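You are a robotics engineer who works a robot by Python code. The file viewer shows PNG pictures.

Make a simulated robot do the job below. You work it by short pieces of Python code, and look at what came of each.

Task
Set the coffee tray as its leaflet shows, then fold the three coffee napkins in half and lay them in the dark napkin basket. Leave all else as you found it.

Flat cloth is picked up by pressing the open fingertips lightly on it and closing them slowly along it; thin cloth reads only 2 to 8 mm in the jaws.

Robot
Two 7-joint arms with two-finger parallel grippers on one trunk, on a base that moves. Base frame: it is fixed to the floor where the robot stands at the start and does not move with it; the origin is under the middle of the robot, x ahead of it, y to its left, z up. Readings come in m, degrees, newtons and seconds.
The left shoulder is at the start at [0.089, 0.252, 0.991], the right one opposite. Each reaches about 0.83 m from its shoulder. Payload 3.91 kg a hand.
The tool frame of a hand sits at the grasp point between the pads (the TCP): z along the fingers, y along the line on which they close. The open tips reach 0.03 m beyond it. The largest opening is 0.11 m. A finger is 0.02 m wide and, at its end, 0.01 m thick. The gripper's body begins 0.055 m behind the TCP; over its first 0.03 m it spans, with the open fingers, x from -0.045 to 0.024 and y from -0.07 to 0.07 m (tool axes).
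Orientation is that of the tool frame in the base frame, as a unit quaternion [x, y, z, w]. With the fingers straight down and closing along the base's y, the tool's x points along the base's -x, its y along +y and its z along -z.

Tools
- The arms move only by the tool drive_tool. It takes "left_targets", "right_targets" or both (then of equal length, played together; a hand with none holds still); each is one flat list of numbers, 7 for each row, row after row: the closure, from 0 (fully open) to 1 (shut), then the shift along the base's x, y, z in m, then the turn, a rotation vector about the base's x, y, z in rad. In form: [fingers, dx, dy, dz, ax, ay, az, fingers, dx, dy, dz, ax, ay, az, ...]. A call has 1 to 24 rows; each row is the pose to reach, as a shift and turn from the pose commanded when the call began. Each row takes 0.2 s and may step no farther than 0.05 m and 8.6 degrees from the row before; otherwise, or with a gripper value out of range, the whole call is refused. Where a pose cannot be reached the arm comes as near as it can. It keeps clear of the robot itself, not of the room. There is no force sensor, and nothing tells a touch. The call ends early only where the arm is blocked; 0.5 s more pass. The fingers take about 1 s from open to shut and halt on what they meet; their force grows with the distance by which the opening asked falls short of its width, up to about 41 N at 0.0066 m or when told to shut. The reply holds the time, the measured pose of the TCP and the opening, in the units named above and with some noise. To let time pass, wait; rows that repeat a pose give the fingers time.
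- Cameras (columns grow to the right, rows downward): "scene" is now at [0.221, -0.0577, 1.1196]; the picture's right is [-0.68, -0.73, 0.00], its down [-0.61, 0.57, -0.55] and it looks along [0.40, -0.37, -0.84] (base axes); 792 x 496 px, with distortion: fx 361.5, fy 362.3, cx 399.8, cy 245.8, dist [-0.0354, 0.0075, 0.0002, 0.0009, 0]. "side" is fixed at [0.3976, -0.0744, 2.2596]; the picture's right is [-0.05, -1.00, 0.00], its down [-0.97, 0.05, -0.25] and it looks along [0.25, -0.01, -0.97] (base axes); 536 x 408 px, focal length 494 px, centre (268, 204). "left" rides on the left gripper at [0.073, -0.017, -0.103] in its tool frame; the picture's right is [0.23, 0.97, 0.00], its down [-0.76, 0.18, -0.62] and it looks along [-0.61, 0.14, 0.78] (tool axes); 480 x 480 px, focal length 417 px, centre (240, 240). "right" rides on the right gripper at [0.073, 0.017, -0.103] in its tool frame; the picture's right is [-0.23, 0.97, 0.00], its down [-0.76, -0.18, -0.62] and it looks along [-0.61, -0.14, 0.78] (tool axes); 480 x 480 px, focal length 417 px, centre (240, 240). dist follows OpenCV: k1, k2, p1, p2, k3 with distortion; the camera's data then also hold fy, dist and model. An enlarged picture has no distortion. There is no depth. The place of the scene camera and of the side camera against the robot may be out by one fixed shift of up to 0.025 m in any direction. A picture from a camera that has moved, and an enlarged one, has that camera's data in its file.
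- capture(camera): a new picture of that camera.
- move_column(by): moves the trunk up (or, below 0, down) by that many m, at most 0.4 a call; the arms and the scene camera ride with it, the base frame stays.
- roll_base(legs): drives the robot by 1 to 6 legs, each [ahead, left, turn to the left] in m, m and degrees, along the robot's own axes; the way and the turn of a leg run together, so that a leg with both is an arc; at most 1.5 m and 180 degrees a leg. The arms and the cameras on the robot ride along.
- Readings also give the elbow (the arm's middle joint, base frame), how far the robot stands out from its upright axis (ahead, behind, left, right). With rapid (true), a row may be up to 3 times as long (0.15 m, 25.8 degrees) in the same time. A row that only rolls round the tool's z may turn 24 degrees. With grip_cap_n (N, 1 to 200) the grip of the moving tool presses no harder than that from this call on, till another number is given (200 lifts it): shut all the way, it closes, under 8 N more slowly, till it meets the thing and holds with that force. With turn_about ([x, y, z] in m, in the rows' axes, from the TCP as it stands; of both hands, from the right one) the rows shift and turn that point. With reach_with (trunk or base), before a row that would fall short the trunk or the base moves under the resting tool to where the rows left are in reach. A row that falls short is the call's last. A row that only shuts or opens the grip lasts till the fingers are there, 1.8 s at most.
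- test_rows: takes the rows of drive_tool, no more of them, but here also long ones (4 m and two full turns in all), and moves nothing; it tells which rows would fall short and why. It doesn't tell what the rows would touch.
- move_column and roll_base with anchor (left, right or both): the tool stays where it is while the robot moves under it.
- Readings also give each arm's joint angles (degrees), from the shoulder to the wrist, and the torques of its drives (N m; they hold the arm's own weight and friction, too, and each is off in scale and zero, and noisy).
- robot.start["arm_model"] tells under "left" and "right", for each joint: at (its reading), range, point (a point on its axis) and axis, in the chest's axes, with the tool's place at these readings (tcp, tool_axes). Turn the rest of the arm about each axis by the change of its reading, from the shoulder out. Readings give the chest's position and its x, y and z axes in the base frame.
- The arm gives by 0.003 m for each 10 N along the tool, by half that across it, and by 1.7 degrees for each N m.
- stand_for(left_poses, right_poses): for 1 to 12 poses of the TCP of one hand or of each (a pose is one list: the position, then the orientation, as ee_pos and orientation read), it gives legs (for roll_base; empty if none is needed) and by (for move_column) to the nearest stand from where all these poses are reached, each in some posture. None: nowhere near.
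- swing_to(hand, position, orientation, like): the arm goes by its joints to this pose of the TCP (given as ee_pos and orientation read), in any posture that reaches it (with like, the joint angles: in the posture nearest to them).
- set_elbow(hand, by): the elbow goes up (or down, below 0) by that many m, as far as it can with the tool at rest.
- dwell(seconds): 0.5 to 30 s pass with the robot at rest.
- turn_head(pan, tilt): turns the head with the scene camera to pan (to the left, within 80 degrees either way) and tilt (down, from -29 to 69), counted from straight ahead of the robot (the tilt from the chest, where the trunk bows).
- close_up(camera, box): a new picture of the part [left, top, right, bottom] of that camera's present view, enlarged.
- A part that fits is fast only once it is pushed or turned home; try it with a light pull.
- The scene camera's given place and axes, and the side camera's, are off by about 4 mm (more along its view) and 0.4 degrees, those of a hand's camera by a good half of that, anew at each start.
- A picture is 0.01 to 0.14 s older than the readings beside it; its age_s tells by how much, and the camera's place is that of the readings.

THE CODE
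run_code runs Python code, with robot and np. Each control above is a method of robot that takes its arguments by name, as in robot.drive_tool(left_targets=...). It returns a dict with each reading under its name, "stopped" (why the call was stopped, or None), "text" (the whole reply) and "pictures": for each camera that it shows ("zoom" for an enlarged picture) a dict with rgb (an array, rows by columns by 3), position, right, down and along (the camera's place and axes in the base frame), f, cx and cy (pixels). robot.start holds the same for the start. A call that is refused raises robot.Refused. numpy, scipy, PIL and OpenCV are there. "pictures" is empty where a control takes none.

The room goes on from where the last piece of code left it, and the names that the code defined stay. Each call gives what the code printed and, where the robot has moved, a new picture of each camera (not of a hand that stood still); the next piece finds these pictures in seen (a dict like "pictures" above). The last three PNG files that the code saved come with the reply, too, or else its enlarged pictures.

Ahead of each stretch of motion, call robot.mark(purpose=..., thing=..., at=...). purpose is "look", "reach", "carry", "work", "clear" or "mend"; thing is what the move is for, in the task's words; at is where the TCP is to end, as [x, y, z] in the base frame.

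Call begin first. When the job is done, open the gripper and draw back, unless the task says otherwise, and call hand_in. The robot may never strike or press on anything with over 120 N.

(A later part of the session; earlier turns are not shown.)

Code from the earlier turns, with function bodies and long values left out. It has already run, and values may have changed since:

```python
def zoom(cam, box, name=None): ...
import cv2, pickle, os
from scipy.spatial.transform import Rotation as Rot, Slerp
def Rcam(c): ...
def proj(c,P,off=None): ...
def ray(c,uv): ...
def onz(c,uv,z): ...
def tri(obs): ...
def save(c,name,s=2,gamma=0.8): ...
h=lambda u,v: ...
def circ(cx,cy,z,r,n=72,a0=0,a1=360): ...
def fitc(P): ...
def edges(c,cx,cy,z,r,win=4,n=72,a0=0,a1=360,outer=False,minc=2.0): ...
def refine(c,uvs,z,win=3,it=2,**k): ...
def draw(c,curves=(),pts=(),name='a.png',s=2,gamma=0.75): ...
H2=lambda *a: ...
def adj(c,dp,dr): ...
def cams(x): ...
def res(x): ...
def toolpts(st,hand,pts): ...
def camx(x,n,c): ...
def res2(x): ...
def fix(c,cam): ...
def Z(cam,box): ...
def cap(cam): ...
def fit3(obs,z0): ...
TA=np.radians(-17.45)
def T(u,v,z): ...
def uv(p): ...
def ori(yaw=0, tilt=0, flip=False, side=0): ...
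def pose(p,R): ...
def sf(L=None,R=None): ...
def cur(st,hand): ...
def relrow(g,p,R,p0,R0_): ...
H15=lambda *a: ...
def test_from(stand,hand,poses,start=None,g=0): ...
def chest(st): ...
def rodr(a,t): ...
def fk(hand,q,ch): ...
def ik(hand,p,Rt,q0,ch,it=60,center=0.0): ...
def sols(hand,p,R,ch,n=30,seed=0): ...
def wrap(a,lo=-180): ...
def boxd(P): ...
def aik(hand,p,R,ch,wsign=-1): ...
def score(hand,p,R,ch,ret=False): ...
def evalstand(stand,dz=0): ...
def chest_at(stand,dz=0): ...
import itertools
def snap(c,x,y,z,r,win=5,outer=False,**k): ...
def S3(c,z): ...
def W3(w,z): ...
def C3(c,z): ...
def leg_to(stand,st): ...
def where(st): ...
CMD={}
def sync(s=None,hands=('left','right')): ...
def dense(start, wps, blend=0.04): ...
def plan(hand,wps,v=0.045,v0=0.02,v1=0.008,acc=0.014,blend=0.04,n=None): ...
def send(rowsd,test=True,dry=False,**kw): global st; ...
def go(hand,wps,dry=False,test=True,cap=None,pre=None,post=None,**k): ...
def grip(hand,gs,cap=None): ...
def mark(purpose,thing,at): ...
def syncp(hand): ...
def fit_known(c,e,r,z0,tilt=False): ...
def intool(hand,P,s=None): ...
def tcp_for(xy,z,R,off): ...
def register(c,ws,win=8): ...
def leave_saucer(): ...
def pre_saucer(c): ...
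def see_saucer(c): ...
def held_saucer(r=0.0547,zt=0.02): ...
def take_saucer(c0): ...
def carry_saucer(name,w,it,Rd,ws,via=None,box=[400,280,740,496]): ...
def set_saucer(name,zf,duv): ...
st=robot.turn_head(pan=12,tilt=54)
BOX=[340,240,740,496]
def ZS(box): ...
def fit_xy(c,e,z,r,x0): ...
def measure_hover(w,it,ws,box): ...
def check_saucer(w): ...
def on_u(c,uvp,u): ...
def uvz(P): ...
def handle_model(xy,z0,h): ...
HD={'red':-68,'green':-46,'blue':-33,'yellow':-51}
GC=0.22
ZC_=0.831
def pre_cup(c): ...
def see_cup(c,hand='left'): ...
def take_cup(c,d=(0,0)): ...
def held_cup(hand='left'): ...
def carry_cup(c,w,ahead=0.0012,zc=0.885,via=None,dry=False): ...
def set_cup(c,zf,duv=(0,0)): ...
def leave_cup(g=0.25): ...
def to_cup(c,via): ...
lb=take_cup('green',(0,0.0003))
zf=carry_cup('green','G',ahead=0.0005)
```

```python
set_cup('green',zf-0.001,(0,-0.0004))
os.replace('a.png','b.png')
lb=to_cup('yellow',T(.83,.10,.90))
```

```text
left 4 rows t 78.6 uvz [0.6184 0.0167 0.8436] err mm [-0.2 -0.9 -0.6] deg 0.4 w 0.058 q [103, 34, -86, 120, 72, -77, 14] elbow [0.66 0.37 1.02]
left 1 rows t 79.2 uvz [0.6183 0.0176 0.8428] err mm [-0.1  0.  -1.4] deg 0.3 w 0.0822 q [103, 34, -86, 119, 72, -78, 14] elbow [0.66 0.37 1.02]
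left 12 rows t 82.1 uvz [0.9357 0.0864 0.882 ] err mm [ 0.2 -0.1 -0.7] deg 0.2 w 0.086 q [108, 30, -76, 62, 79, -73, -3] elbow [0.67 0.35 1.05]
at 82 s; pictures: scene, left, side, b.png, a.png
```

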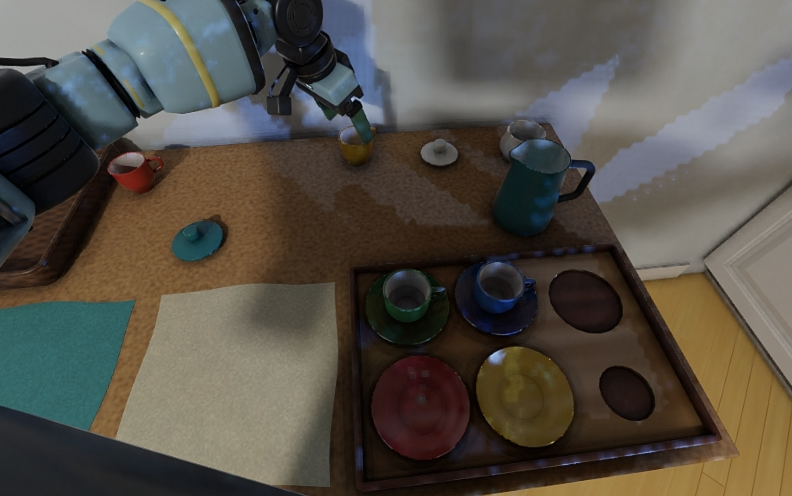

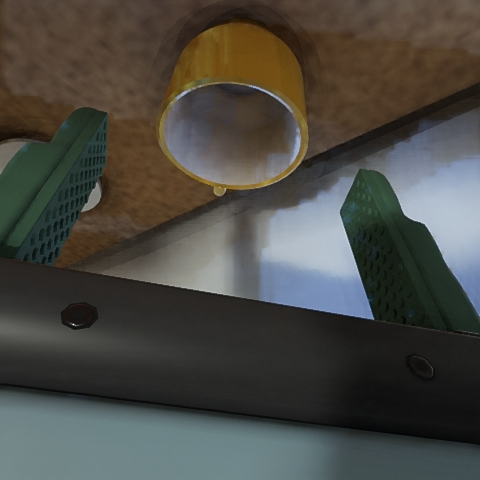

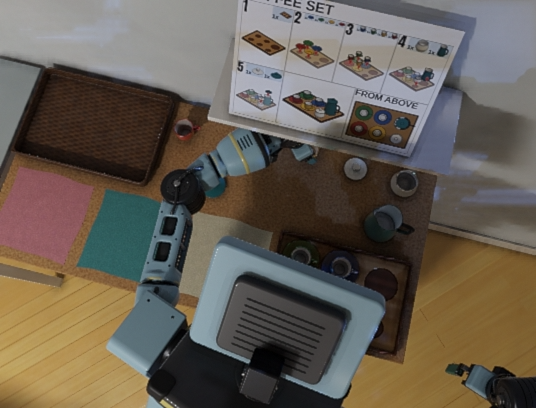

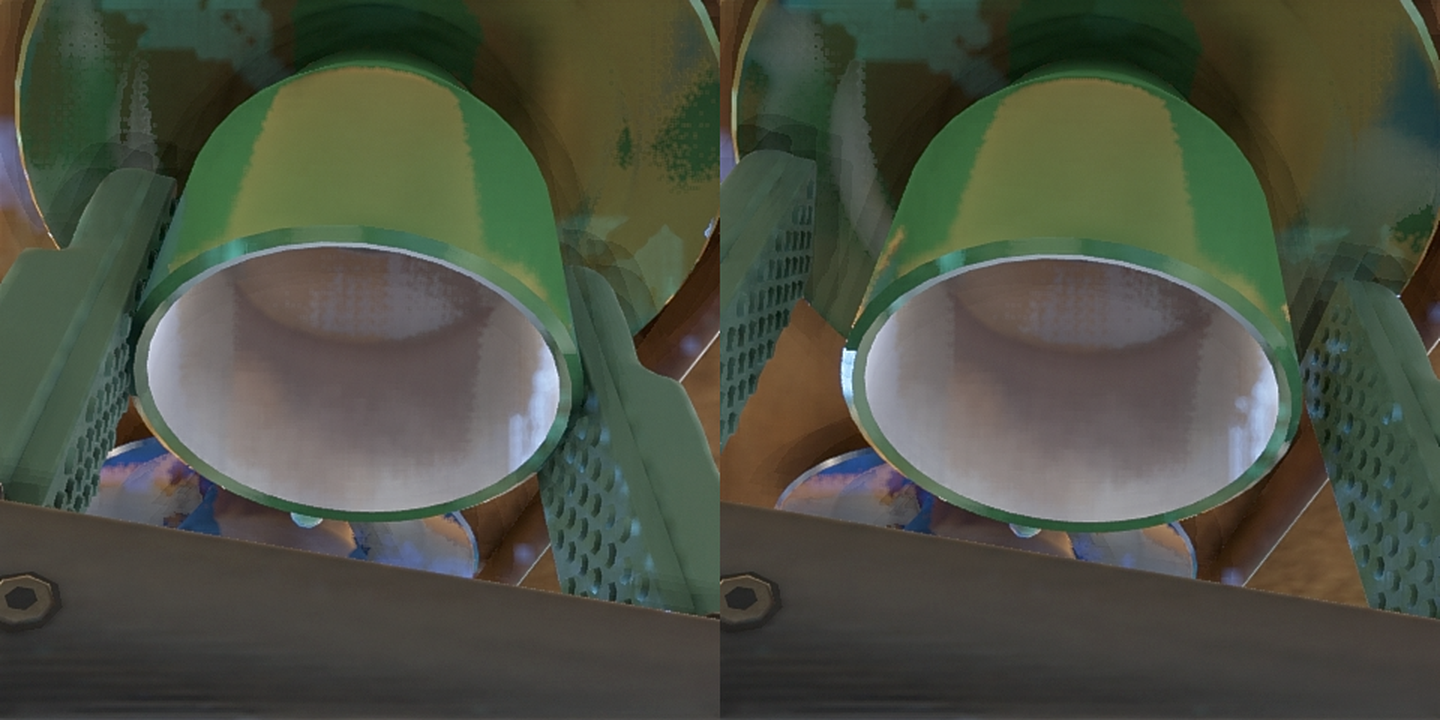

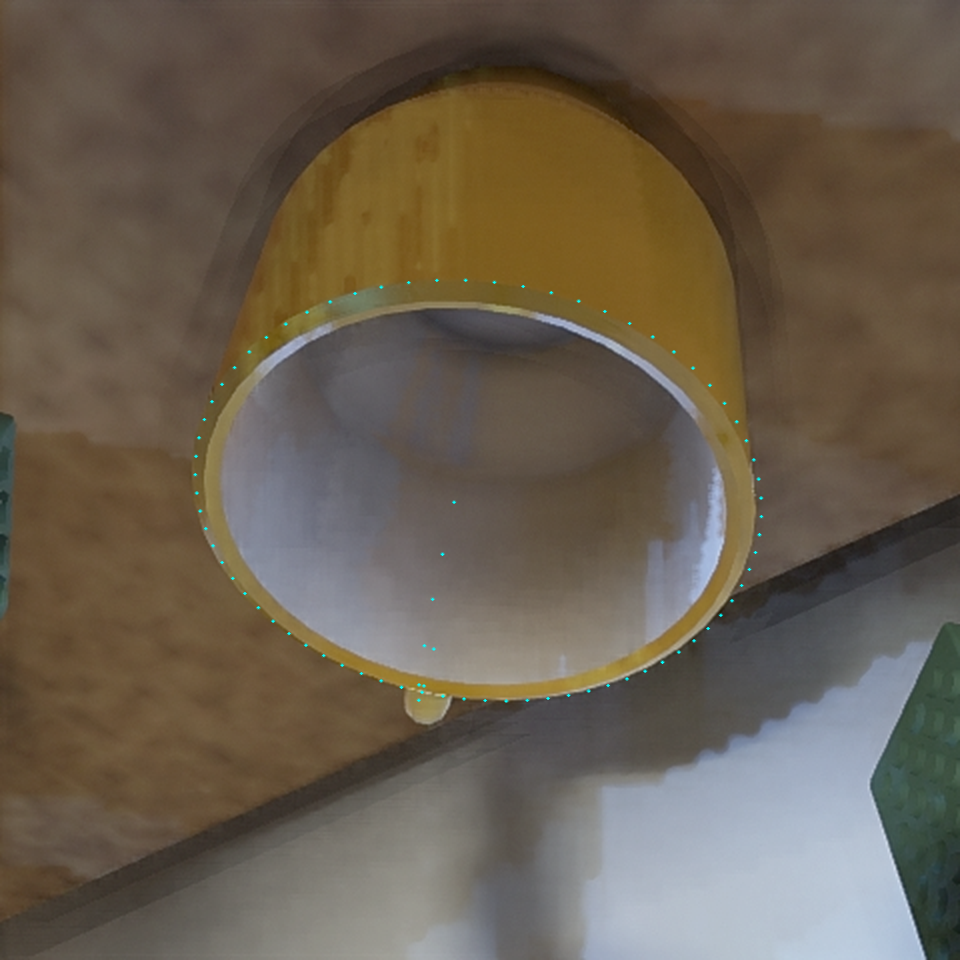

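```python
lb=take_cup('yellow',(0,0)); save(lb,'c.png',s=1)
assert 0.055<st['left_gripper_width']<0.061
zf=carry_cup('yellow','Y',ahead=0.0008,zc=0.922,via=[(T(.73,-.01,.927),ori(-72,20),0.55,0.08)])
```

```text
left 6 rows t 85.5 uvz [0.9478 0.0718 0.8302] err mm [ 0.5 -0.1 -0.8] deg 0.3 w 0.0585 q [105, 25, -78, 52, 79, -67, -7] elbow [0.67 0.32 1.04]
left 18 rows t 89.5 uvz [ 0.4912 -0.1005  0.8533] err mm [-1.7  0.3 -1.9] deg 0.1 w 0.0582 q [105, 9, -91, 118, 63, -78, 38] elbow [0.66 0.22 1.02]
at 90 s; pictures: scene, left, side, c.png, b.png, a.png
```

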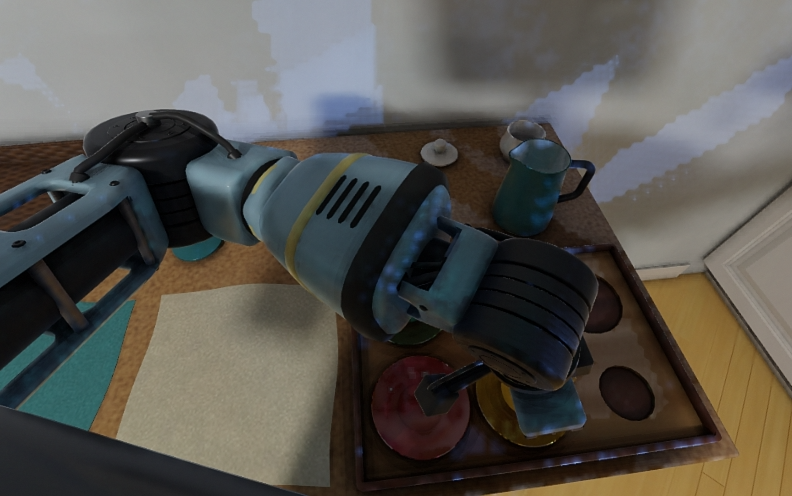

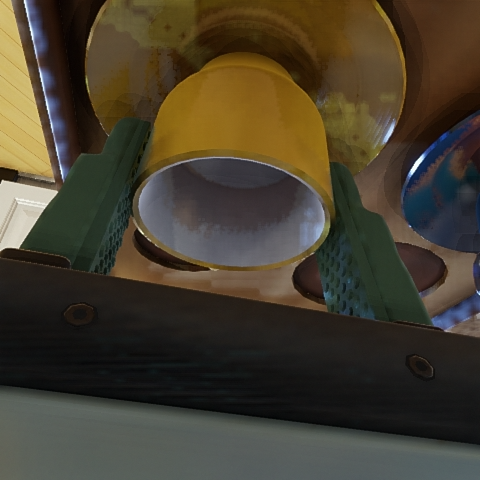

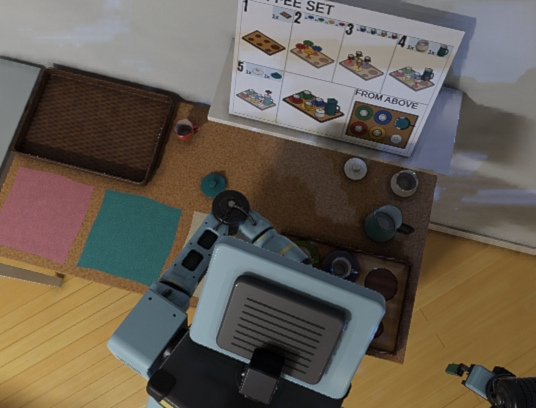

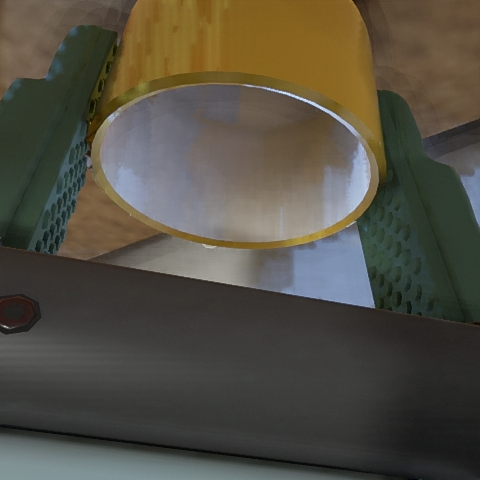

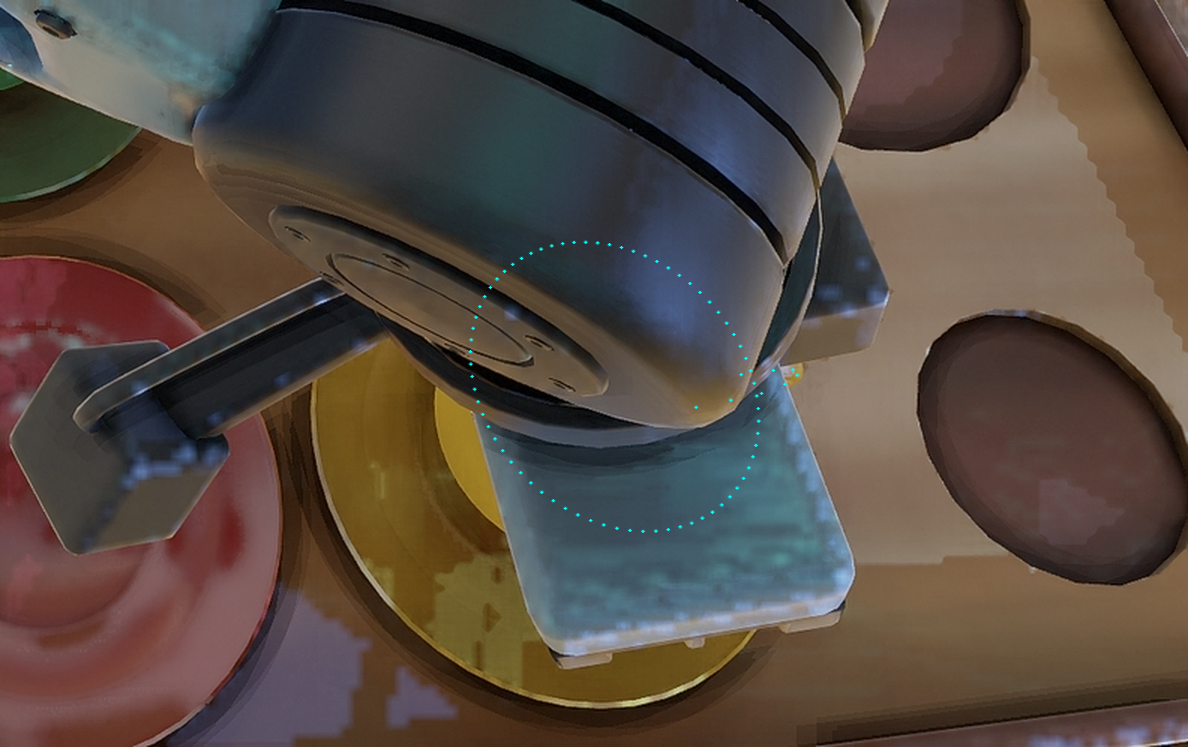

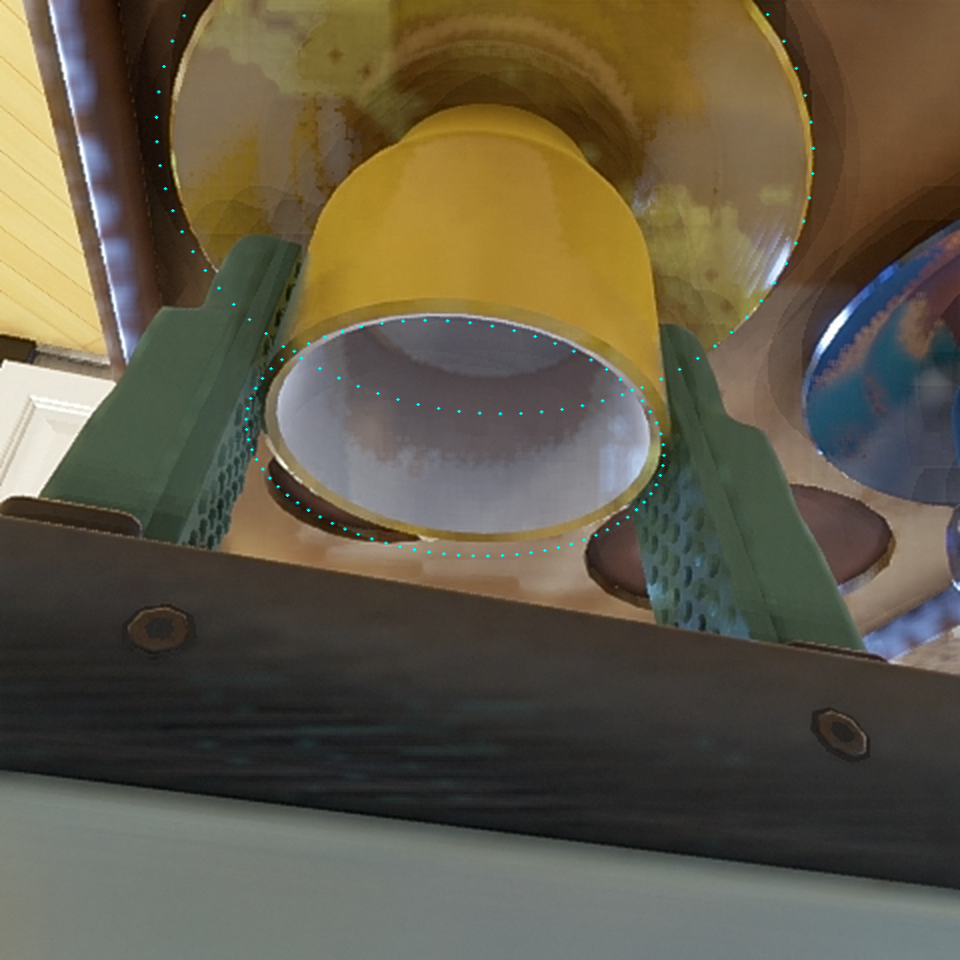

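```python
set_cup('yellow',zf-0.0012,(0.0003,-0.0008))
os.replace('a.png','b.png')
pp,R=pre_cup('red'); mark('reach','red cup',C3('red',ZC_))
go('left',leave_cup()+[(T(.86,.42,.912),R,GC,0.05),(pp,R,GC)],v0=0.015,acc=0.012,v=0.047)
lb=see_cup('red')
```

```text
left 4 rows t 90.4 uvz [ 0.4942 -0.1016  0.8447] err mm [ 0.8 -0.7  0.7] deg 0.1 w 0.0582 q [104, 9, -92, 117, 62, -77, 38] elbow [0.65 0.23 1.02]
left 1 rows t 91.0 uvz [ 0.4927 -0.1009  0.843 ] err mm [-0.4  0.4 -1. ] deg 0.1 w 0.0823 q [104, 9, -92, 117, 62, -77, 38] elbow [0.65 0.22 1.02]
left 19 rows t 95.3 uvz [0.9141 0.4705 0.8833] err mm [-0.7 -0.2 -1.5] deg 0.4 w 0.0864 q [108, 64, -78, 55, 96, -83, -60] elbow [0.59 0.53 1.08]
at 95 s; pictures: scene, left, side, b.png, a.png
```

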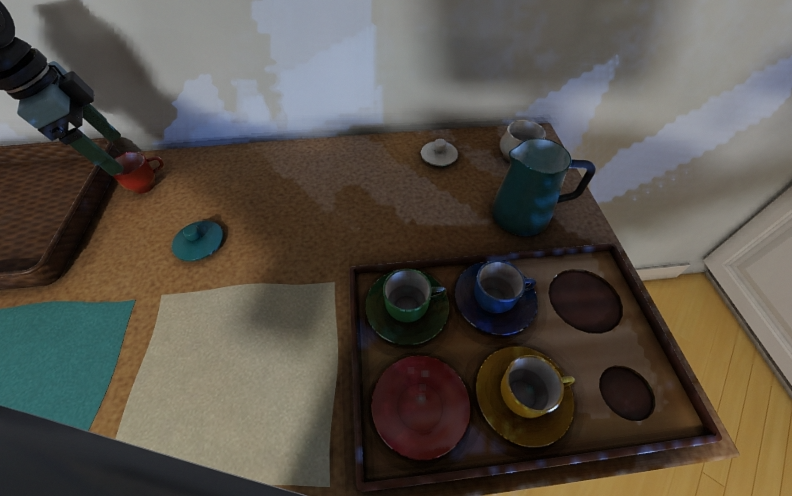

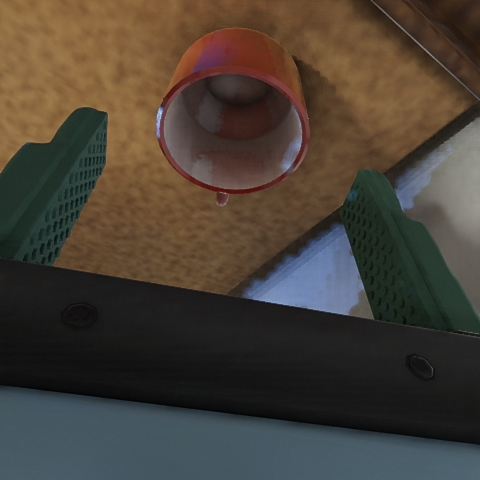

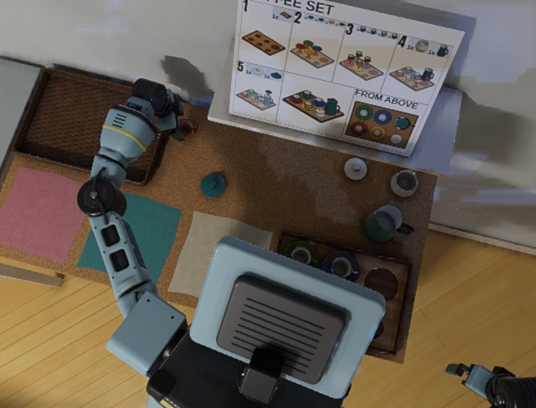

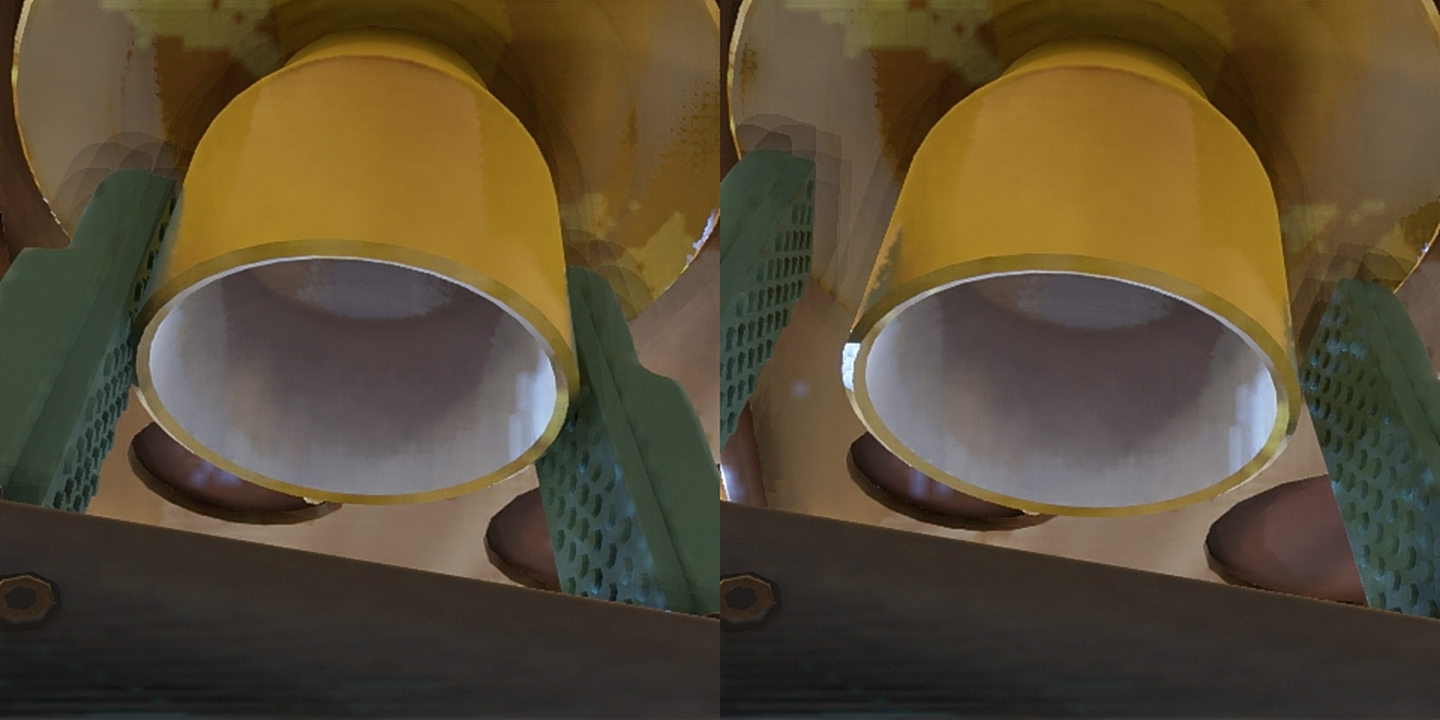

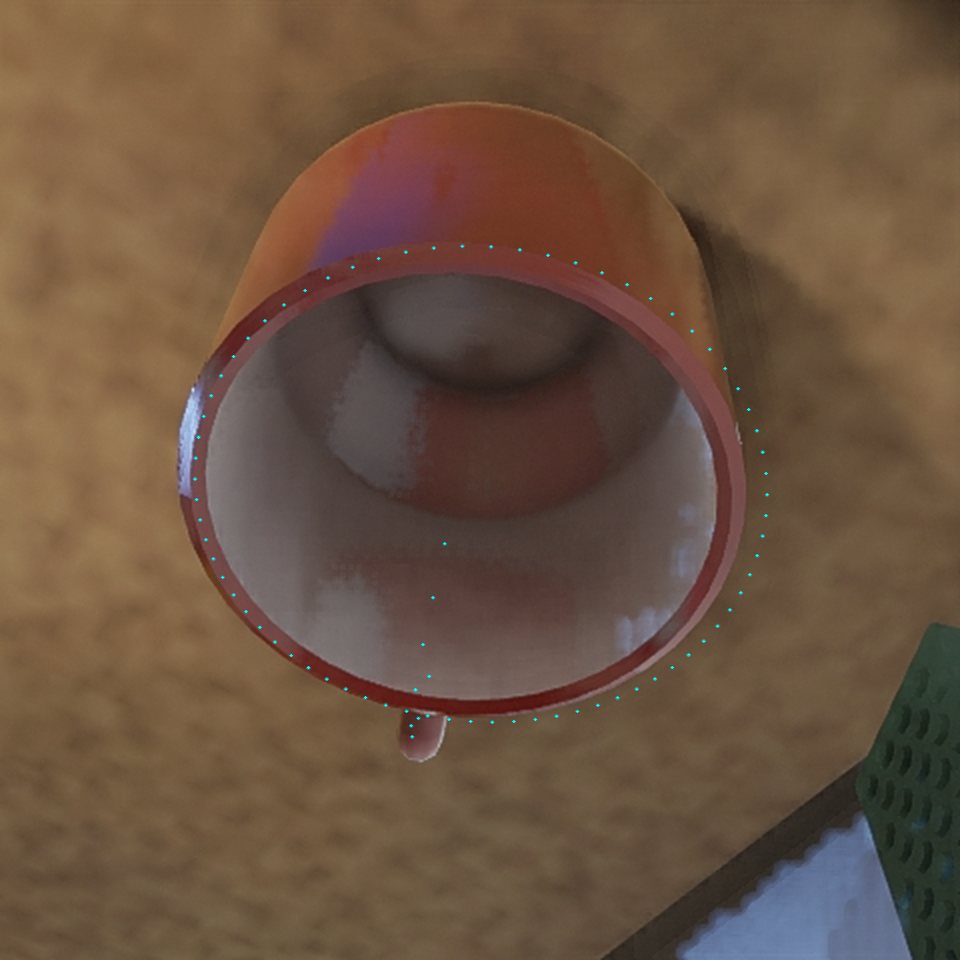

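```python
HD['red']=-68
lb=take_cup('red',(-0.0005,0)); save(lb,'c.png',s=1)
assert 0.055<st['left_gripper_width']<0.061
zf=carry_cup('red','R',ahead=0.0,zc=0.885,via=[(T(.80,.38,.892),ori(-74,12),0.55,0.06),(T(.58,.16,.895),ori(-85,12),0.55,0.1)])
```

```text
left 6 rows t 98.8 uvz [0.9198 0.4604 0.8295] err mm [ 1.3 -0.3 -1.5] deg 0.2 w 0.0587 q [102, 62, -78, 52, 96, -77, -61] elbow [0.6  0.51 1.06]
left 20 rows t 103.2 uvz [0.4944 0.0169 0.8537] err mm [-0.4 -0.4 -1.5] deg 0.5 w 0.0587 q [103, 24, -90, 135, 67, -86, 38] elbow [0.66 0.32 1.02]
at 103 s; pictures: scene, left, side, c.png, b.png, a.png
```

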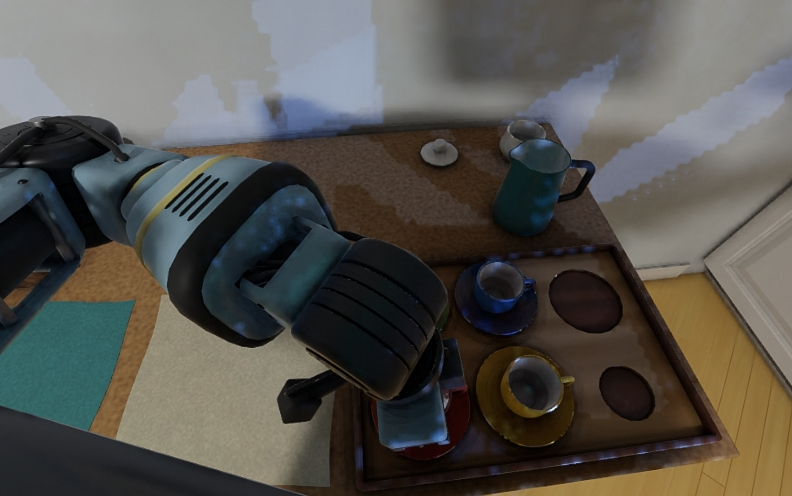

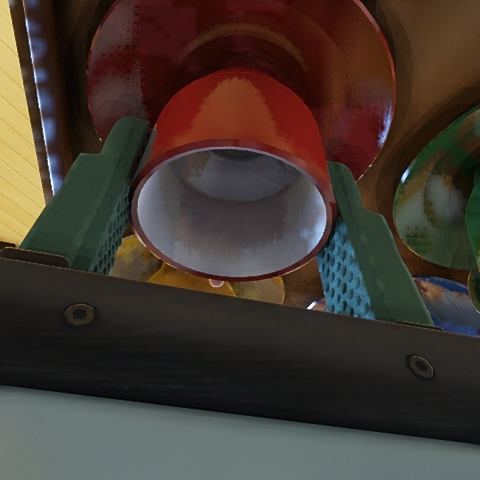

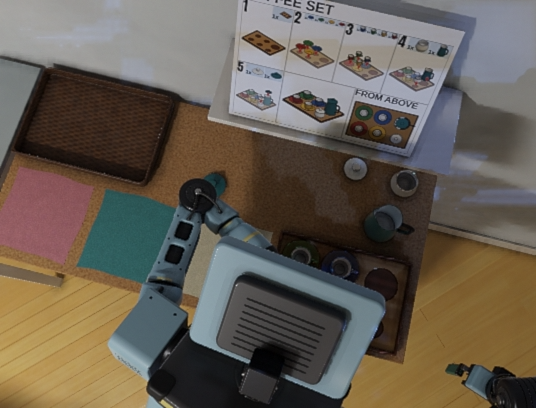

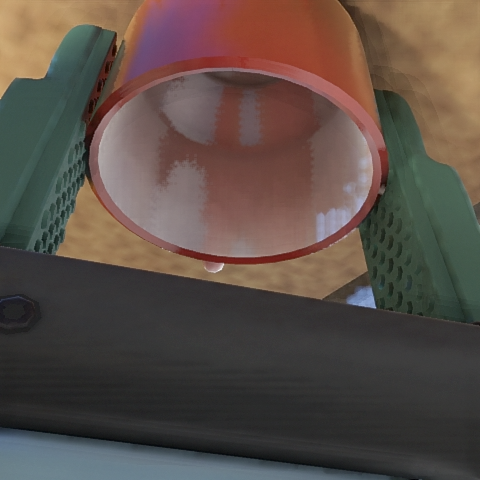

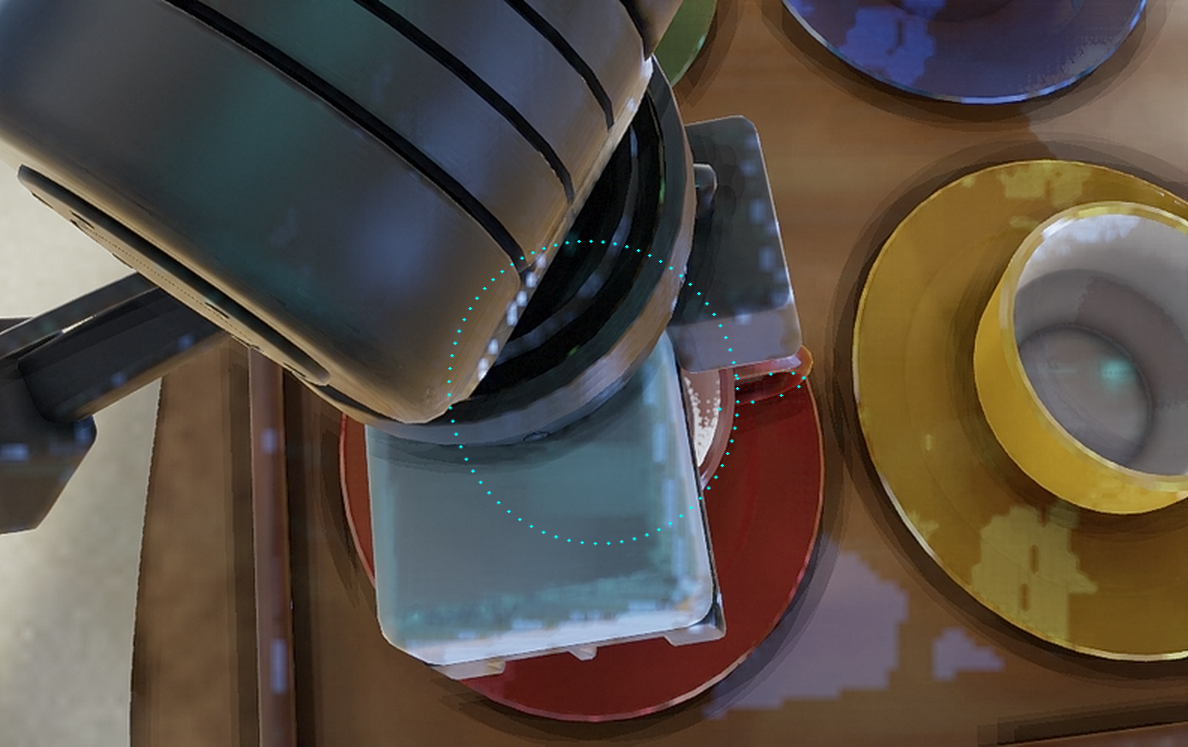

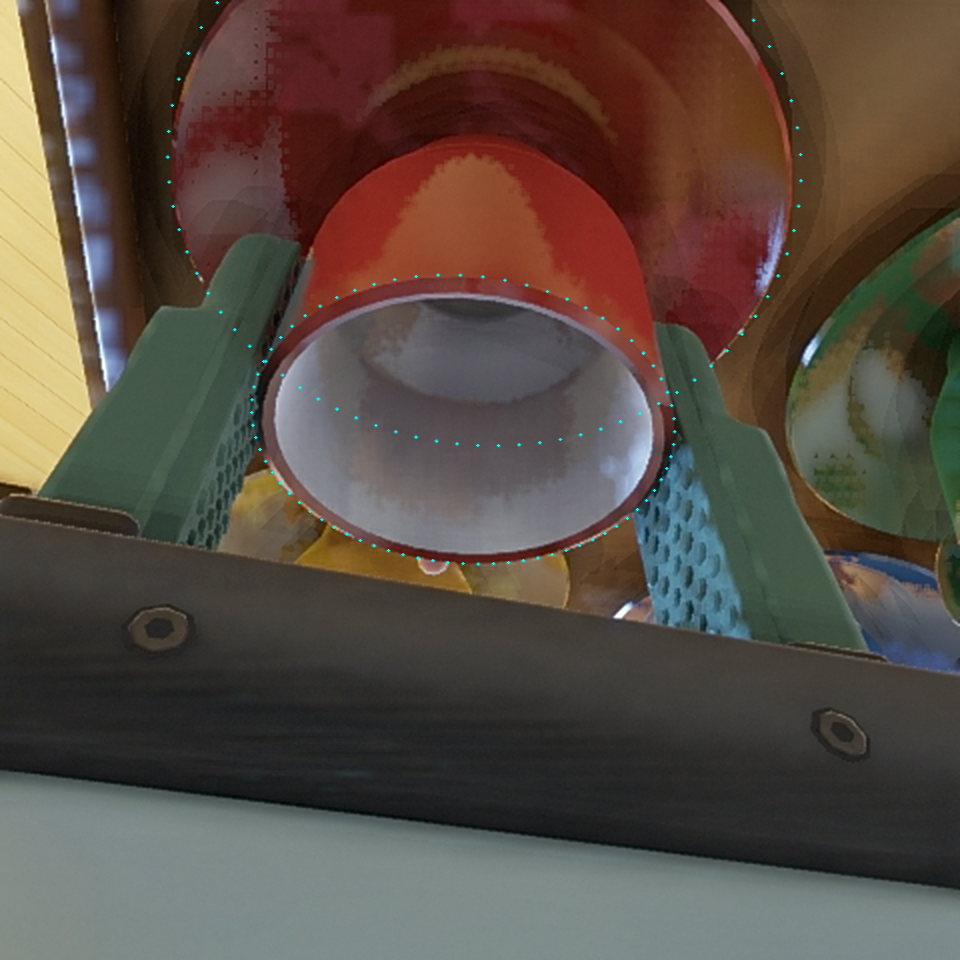

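```python
set_cup('red',zf-0.0008,(-0.0003,0))
CH0=chest(st); W0=where(st); print(W0)
Rs0=Rot.from_euler('z',TA+np.radians(W0[2])).as_matrix()
CHL=(Rs0.T@(CH0[0]-T(W0[0],W0[1],0)),Rs0.T@CH0[1]); print(CHL)
def chest_at(stand,dz=0):
    su,sv,sh=stand; Rs=Rot.from_euler('z',TA+np.radians(sh)).as_matrix()
    return T(su,sv,0)+Rs@(CHL[0]+[-0.19*dz,0,0.93*dz]),Rs@Rot.from_euler('y',29.4-57*dz,degrees=True).as_matrix()
YS=[-135,-90,-45,0,45,90]
t2={'pot':[(T(.779,-.194,.9),[y-8.6],W3('P',0.92),[y],t) for t in (0,15) for y in (90,-90)],
 'bowl':[(T(.922,-.235,.83),[-45,-20,0,20,45],W3('S',0.85),YS,t) for t in (0,10,20)],
 'wlid':[(T(.937,-.082,.83),[-45,-20,0,20,45],W3('S',0.9),YS,t) for t in (0,10,20)],
 'tlid':[(T(.775,.331,.83),[0,45,90],W3('P',0.97),YS,t) for t in (0,10,20)]}
def evalR(stand):
    ch=chest_at(stand); out={}
    for n,opts in t2.items():
        best=(-99,)
        for a,ya,b,yb,t in opts:
            s1=max((round(score('right',a,ori(y,t),ch)),y) for y in ya); s2=max((round(score('right',b,ori(y,t),ch)),y) for y in yb)
            s=min(s1[0],s2[0])
            if s>best[0]+1: best=(s,s1,s2,t)
        out[n]=best
    return out
out=[]
for su,sv,sh in itertools.product((0.19,0.22,0.25),(0.2,0.25,0.3,0.35),(0,8,16,24)):
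    o=evalR((su,sv,sh)); out.append((min(v[0] for v in o.values()),su,sv,sh,o))
for a in sorted(out,key=lambda a:-a[0])[:8]: print(a)
```

```text
left 4 rows t 104.1 uvz [0.4943 0.0158 0.8429] err mm [-0.5 -1.6 -1.5] deg 0.3 w 0.0587 q [102, 24, -91, 135, 66, -85, 38] elbow [0.66 0.32 1.01]
left 1 rows t 104.9 uvz [0.4957 0.0171 0.8421] err mm [ 1.2 -0.7 -2.3] deg 0.1 w 0.0827 q [102, 24, -91, 134, 66, -86, 38] elbow [0.66 0.32 1.01]
[  0.1951   0.0916 -18.55  ]
(array([ 0.0529, -0.001 ,  1.1155]), array([[ 0.8715,  0.0009,  0.4903],
       [-0.0008,  1.    , -0.0004],
       [-0.4903,  0.    ,  0.8716]]))
(30, 0.22, 0.35, 24, {'pot': (35, (39, -98.6), (35, -90), 0), 'bowl': (30, (32, -45), (30, 90), 20), 'wlid': (32, (46, -20), (32, 90), 10), 'tlid': (36, (36, 90), (37, -135), 10)})
(30, 0.25, 0.35, 16, {'pot': (34, (38, -98.6), (34, -90), 0), 'bowl': (31, (38, -45), (31, 90), 20), 'wlid': (30, (47, 0), (30, 90), 10), 'tlid': (32, (40, 90), (32, 0), 0)})
(30, 0.25, 0.35, 24, {'pot': (35, (38, -98.6), (35, -90), 0), 'bowl': (33, (43, -45), (33, 90), 20), 'wlid': (30, (49, 20), (30, 90), 10), 'tlid': (31, (33, 90), (31, 0), 0)})
(29, 0.19, 0.3, 24, {'pot': (33, (38, -98.6), (33, -90), 0), 'bowl': (30, (33, -20), (30, 90), 20), 'wlid': (29, (52, 0), (29, 90), 20), 'tlid': (32, (40, 90), (32, 0), 0)})
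(29, 0.25, 0.35, 8, {'pot': (32, (32, -98.6), (34, -90), 0), 'bowl': (29, (29, -20), (29, 90), 20), 'wlid': (29, (39, -20), (29, 90), 10), 'tlid': (32, (39, 90), (32, 0), 0)})
(28, 0.22, 0.3, 16, {'pot': (29, (32, -98.6), (29, -90), 0), 'bowl': (30, (38, -20), (30, 90), 20), 'wlid': (28, (50, 20), (28, 90), 20), 'tlid': (30, (41, 90), (30, 0), 0)})
(28, 0.22, 0.3, 24, {'pot': (29, (38, -98.6), (29, -90), 0), 'bowl': (32, (44, -20), (32, 90), 20), 'wlid': (28, (52, 0), (28, 90), 20), 'tlid': (29, (39, 90), (29, 0), 0)})
(25, 0.19, 0.3, 16, {'pot': (33, (34, -98.6), (33, -90), 0), 'bowl': (25, (25, -20), (28, 90), 20), 'wlid': (27, (44, 0), (27, 90), 20), 'tlid': (32, (40, 90), (32, 0), 0)})
at 105 s; pictures: scene, left, side, a.png
```

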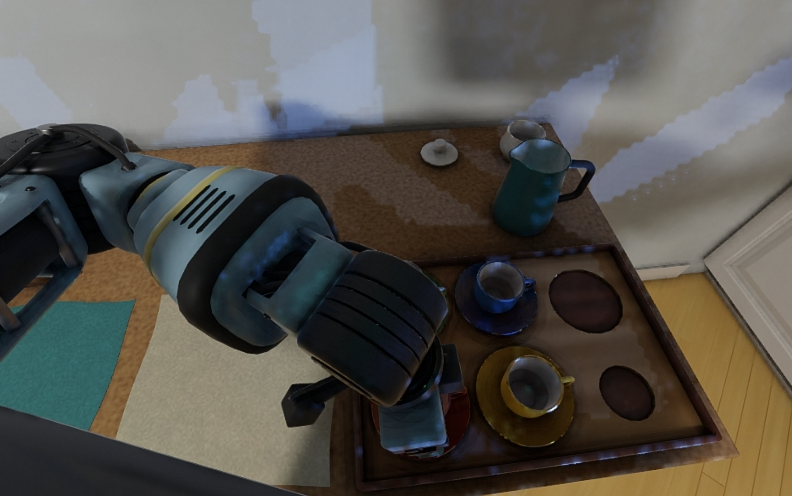

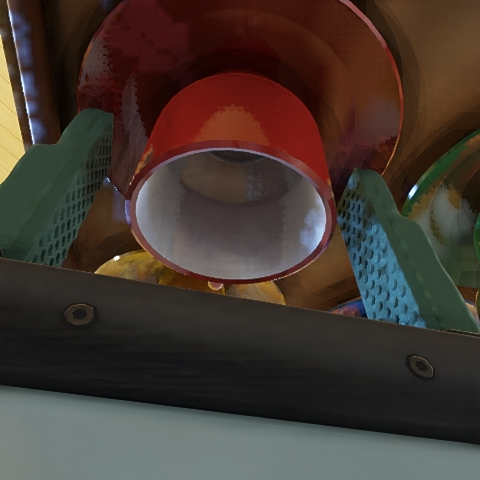

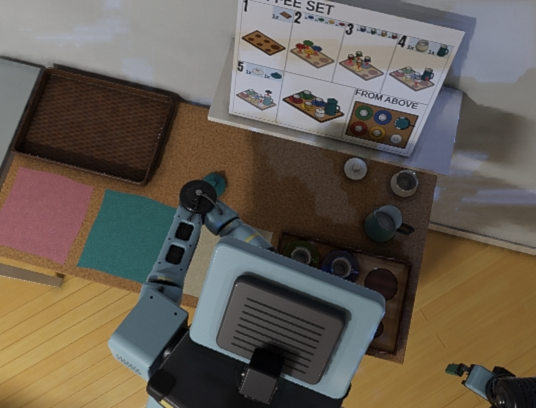

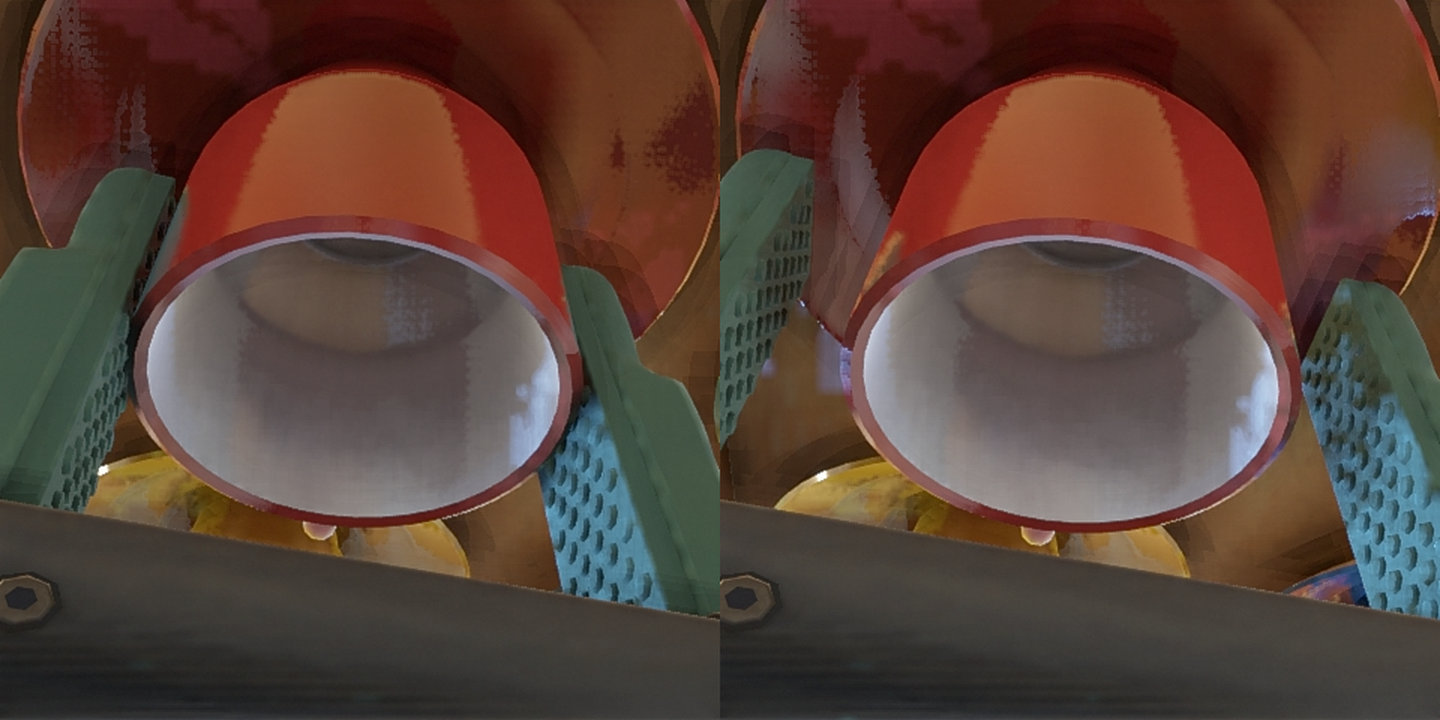

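```python
pk=T(.62,.23,.935); mark('clear','red cup',pk)
go('left',leave_cup()+[(pk,ori(-105,12),0.45)],v0=0.012,acc=0.01,v=0.04,v1=0.01)
STAND2=(0.23,0.33,16); ch2=chest_at(STAND2)
np.set_printoptions(precision=2)
for nm,p,R in (('park',T(.66,-.2,1.02),ori(-98.6)),('park+',T(.66,-.2,1.02),ori(81.4)),('pot',T(.779,-.194,.9),ori(-98.6)),('pot+',T(.779,-.194,.9),ori(81.4)),('P',W3('P',.91),ori(-90)),('P+',W3('P',.91),ori(90)),('bowl',T(.922,-.235,.83),ori(0,15)),('S',W3('S',.84),ori(45,15)),('S',W3('S',.84),ori(135,15)),('tlid',T(.775,.331,.83),ori(60))):
    q,El,m,cl=aik('right',p,R,ch2); W=p-R.apply([0,0,0.19])
    i=np.argmin(np.abs(El[:,2]-W[2]-0.04)+(q[:,2]>0)*1+(m<0)*1); print(nm,q[i].round(),uvz(El[i]).round(2),round(m[i]),cl[i].round(2))
np.set_printoptions(precision=4)
ct=ZS(BOX); save(ct,'a.png')
```

```text
left 10 rows t 107.6 uvz [0.6211 0.228  0.9369] err mm [ 0.5 -2.3  1.9] deg 0.2 w 0.0656 q [106, 73, -72, 137, 96, -85, -24] elbow [0.56 0.56 1.08]
park [ 147.    9.   90.  105. -115.  -79.    2.] [0.67 0.11 1.25] 23 0.06
park+ [ 158.   10.   97.  105. -126.  -69. -171.] [0.64 0.09 1.31] 1 0.07
pot [126.  12.  98.  86. -97. -81.  18.] [0.7  0.1  1.14] 34 0.07
pot+ [ 126.   12.   98.   86.  -97.  -81. -162.] [0.7  0.1  1.14] 10 0.07
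P [127.  18.  94. 111. -94. -81. -23.] [0.7  0.06 1.14] 33 0.08
P+ [127.  18.  94. 111. -94. -81. 157.] [0.7  0.06 1.14] 15 0.08
bowl [ 92.  69. -64.  43.  86. -69. -12.] [ 0.58 -0.15  1.05] 23 0.16
S [-55.  31.  76. 117.  94. -75. -63.] [ 0.16 -0.16  1.07] 11 0.11
S [111.  30. 103. 112. -95. -86.  99.] [ 0.68 -0.    1.06] 29 0.11
tlid [111.  33. -93.  96.  82. -83.  20.] [0.69 0.04 1.06] 32 0.09
at 108 s; pictures: scene, left, side, a.png
```

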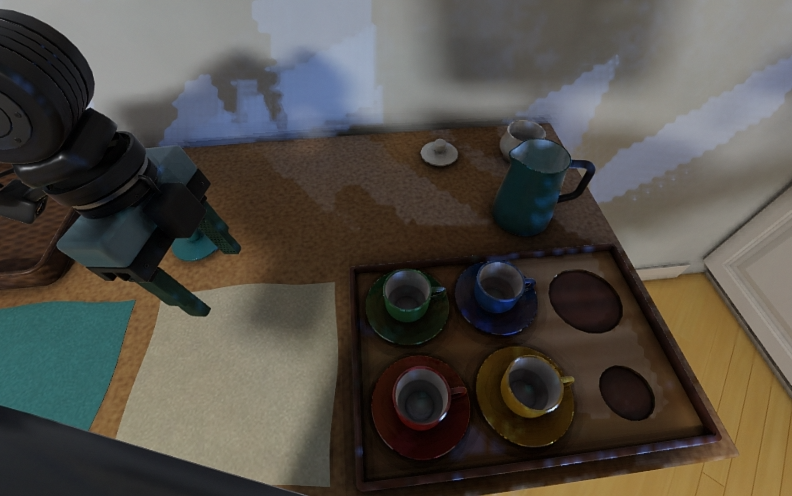

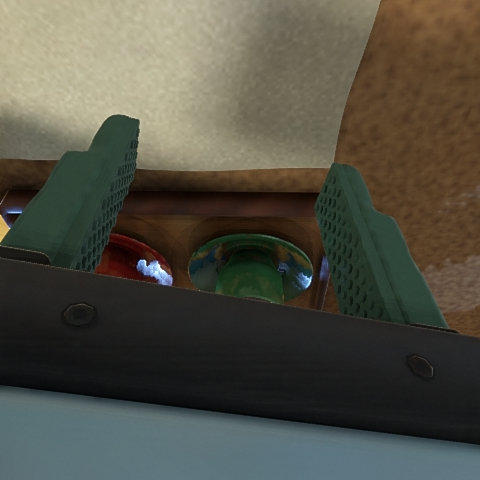

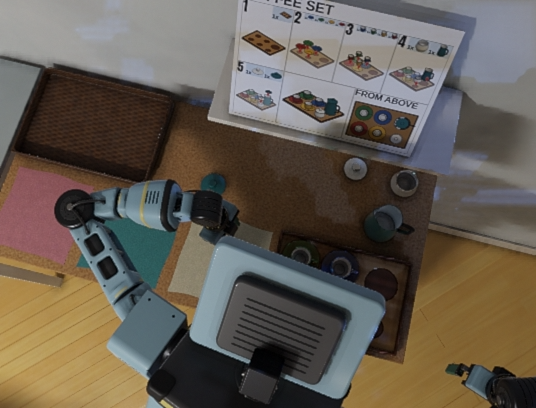

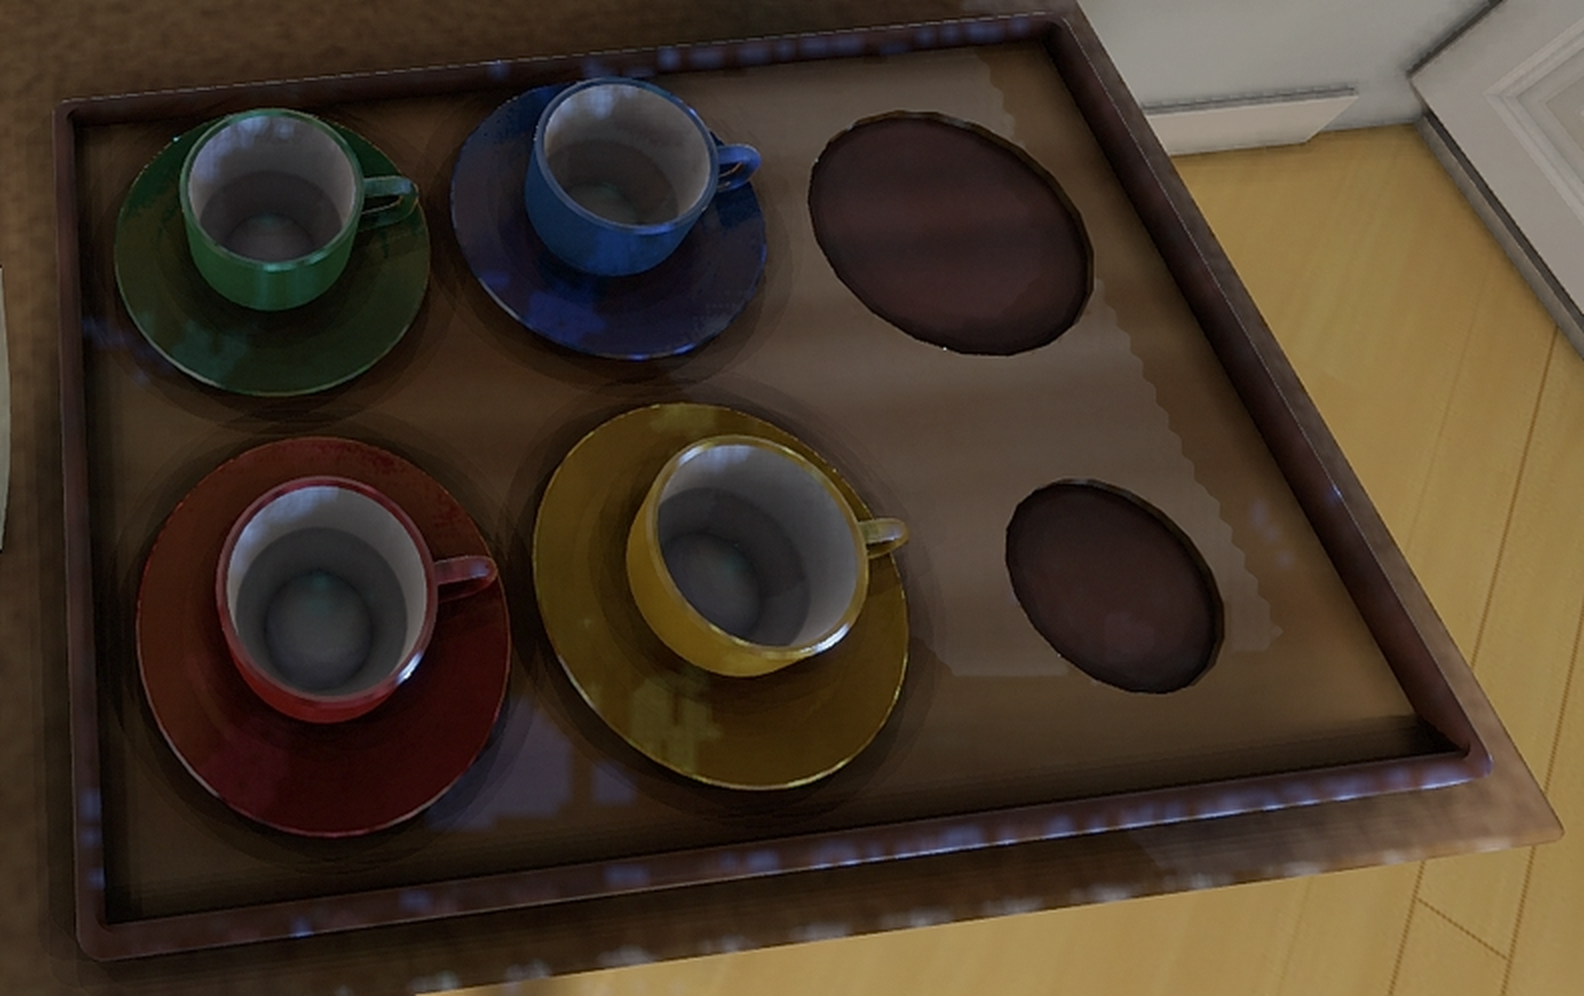

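```python
POT=np.array([0.6860,-0.4186]); BOWL=np.array([0.8096,-0.5008]); WLID=np.array([0.8700,-0.3610]); TLID=np.array([0.8385,0.0826])
def test_from(stand,hand,poses,g=0):
    W=where(st); su,sv,sh=stand; Rs=Rot.from_euler('z',np.radians(W[2]-sh)); ps=T(su,sv,0); pw=T(W[0],W[1],0)
    p0,r0=CMD[hand]; rows=[]
    for p,R in poses: rows+=relrow(g,pw+Rs.apply(np.array(p)-ps),Rs*R,p0,r0)
    return robot.test_rows(**{hand+'_targets':rows})['text'][:200]
sync(hands=('right',))
for stand in ((0.23,0.33,16),(0.22,0.33,24),(0.23,0.28,20),(0.22,0.35,30)):
    seq=[(T(.72,-.10,.96),ori(-98.6)),(np.r_[POT,.88],ori(-98.6)),(W3('P',.93),ori(-90)),(W3('P',.89),ori(-90)),(W3('P',.98),ori(-90)),
     (np.r_[BOWL,.89],ori(-45,12)),(np.r_[BOWL,.83],ori(-45,12)),(T(.75,-.36,.9),ori(-45,12)),(W3('S',.9),ori(-135,12)),(W3('S',.84),ori(-135,12)),(W3('S',.97),ori(-135,12)),
     (np.r_[WLID,.83],ori(-45,0)),(W3('S',.9),ori(-90,0)),(np.r_[TLID,.9],ori(0,0)),(np.r_[TLID,.825],ori(0,0)),(W3('P',.99),ori(-90,0))]
    print(stand,test_from(stand,'right',seq[:11]),'|',test_from(stand,'right',seq[:1]+seq[8:]))
```

```text
(0.23, 0.33, 16) every row is in reach | every row is in reach
(0.22, 0.33, 24) right hand would fall short: row 11 (row 11: joint 2 at its end (1 is at the shoulder); short by 0.06 m and 0.0 degrees; another posture of the arm reaches the last pose; with reach_with the robot loo | right hand would fall short: row 2, 4, 5, 7 (row 2: joint 2 at its end (1 is at the shoulder); short by 0.029 m and 4.0 degrees; another posture of the arm reaches the last pose; with reach_with the r
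(0.23, 0.28, 20) every row is in reach | right hand would fall short: row 7, 8, 9 (row 7: joint 4 at its end (1 is at the shoulder); short by 0.533 m and 76.0 degrees; another posture of the arm reaches the last pose; with reach_with the rob
(0.22, 0.35, 30) every row is in reach | right hand would fall short: row 2, 3, 4, 5, 7 (row 2: joint 2 at its end (1 is at the shoulder); short by 0.111 m and 16.0 degrees; another posture of the arm reaches the last pose; with reach_with t
at 108 s; pictures: scene, side
```

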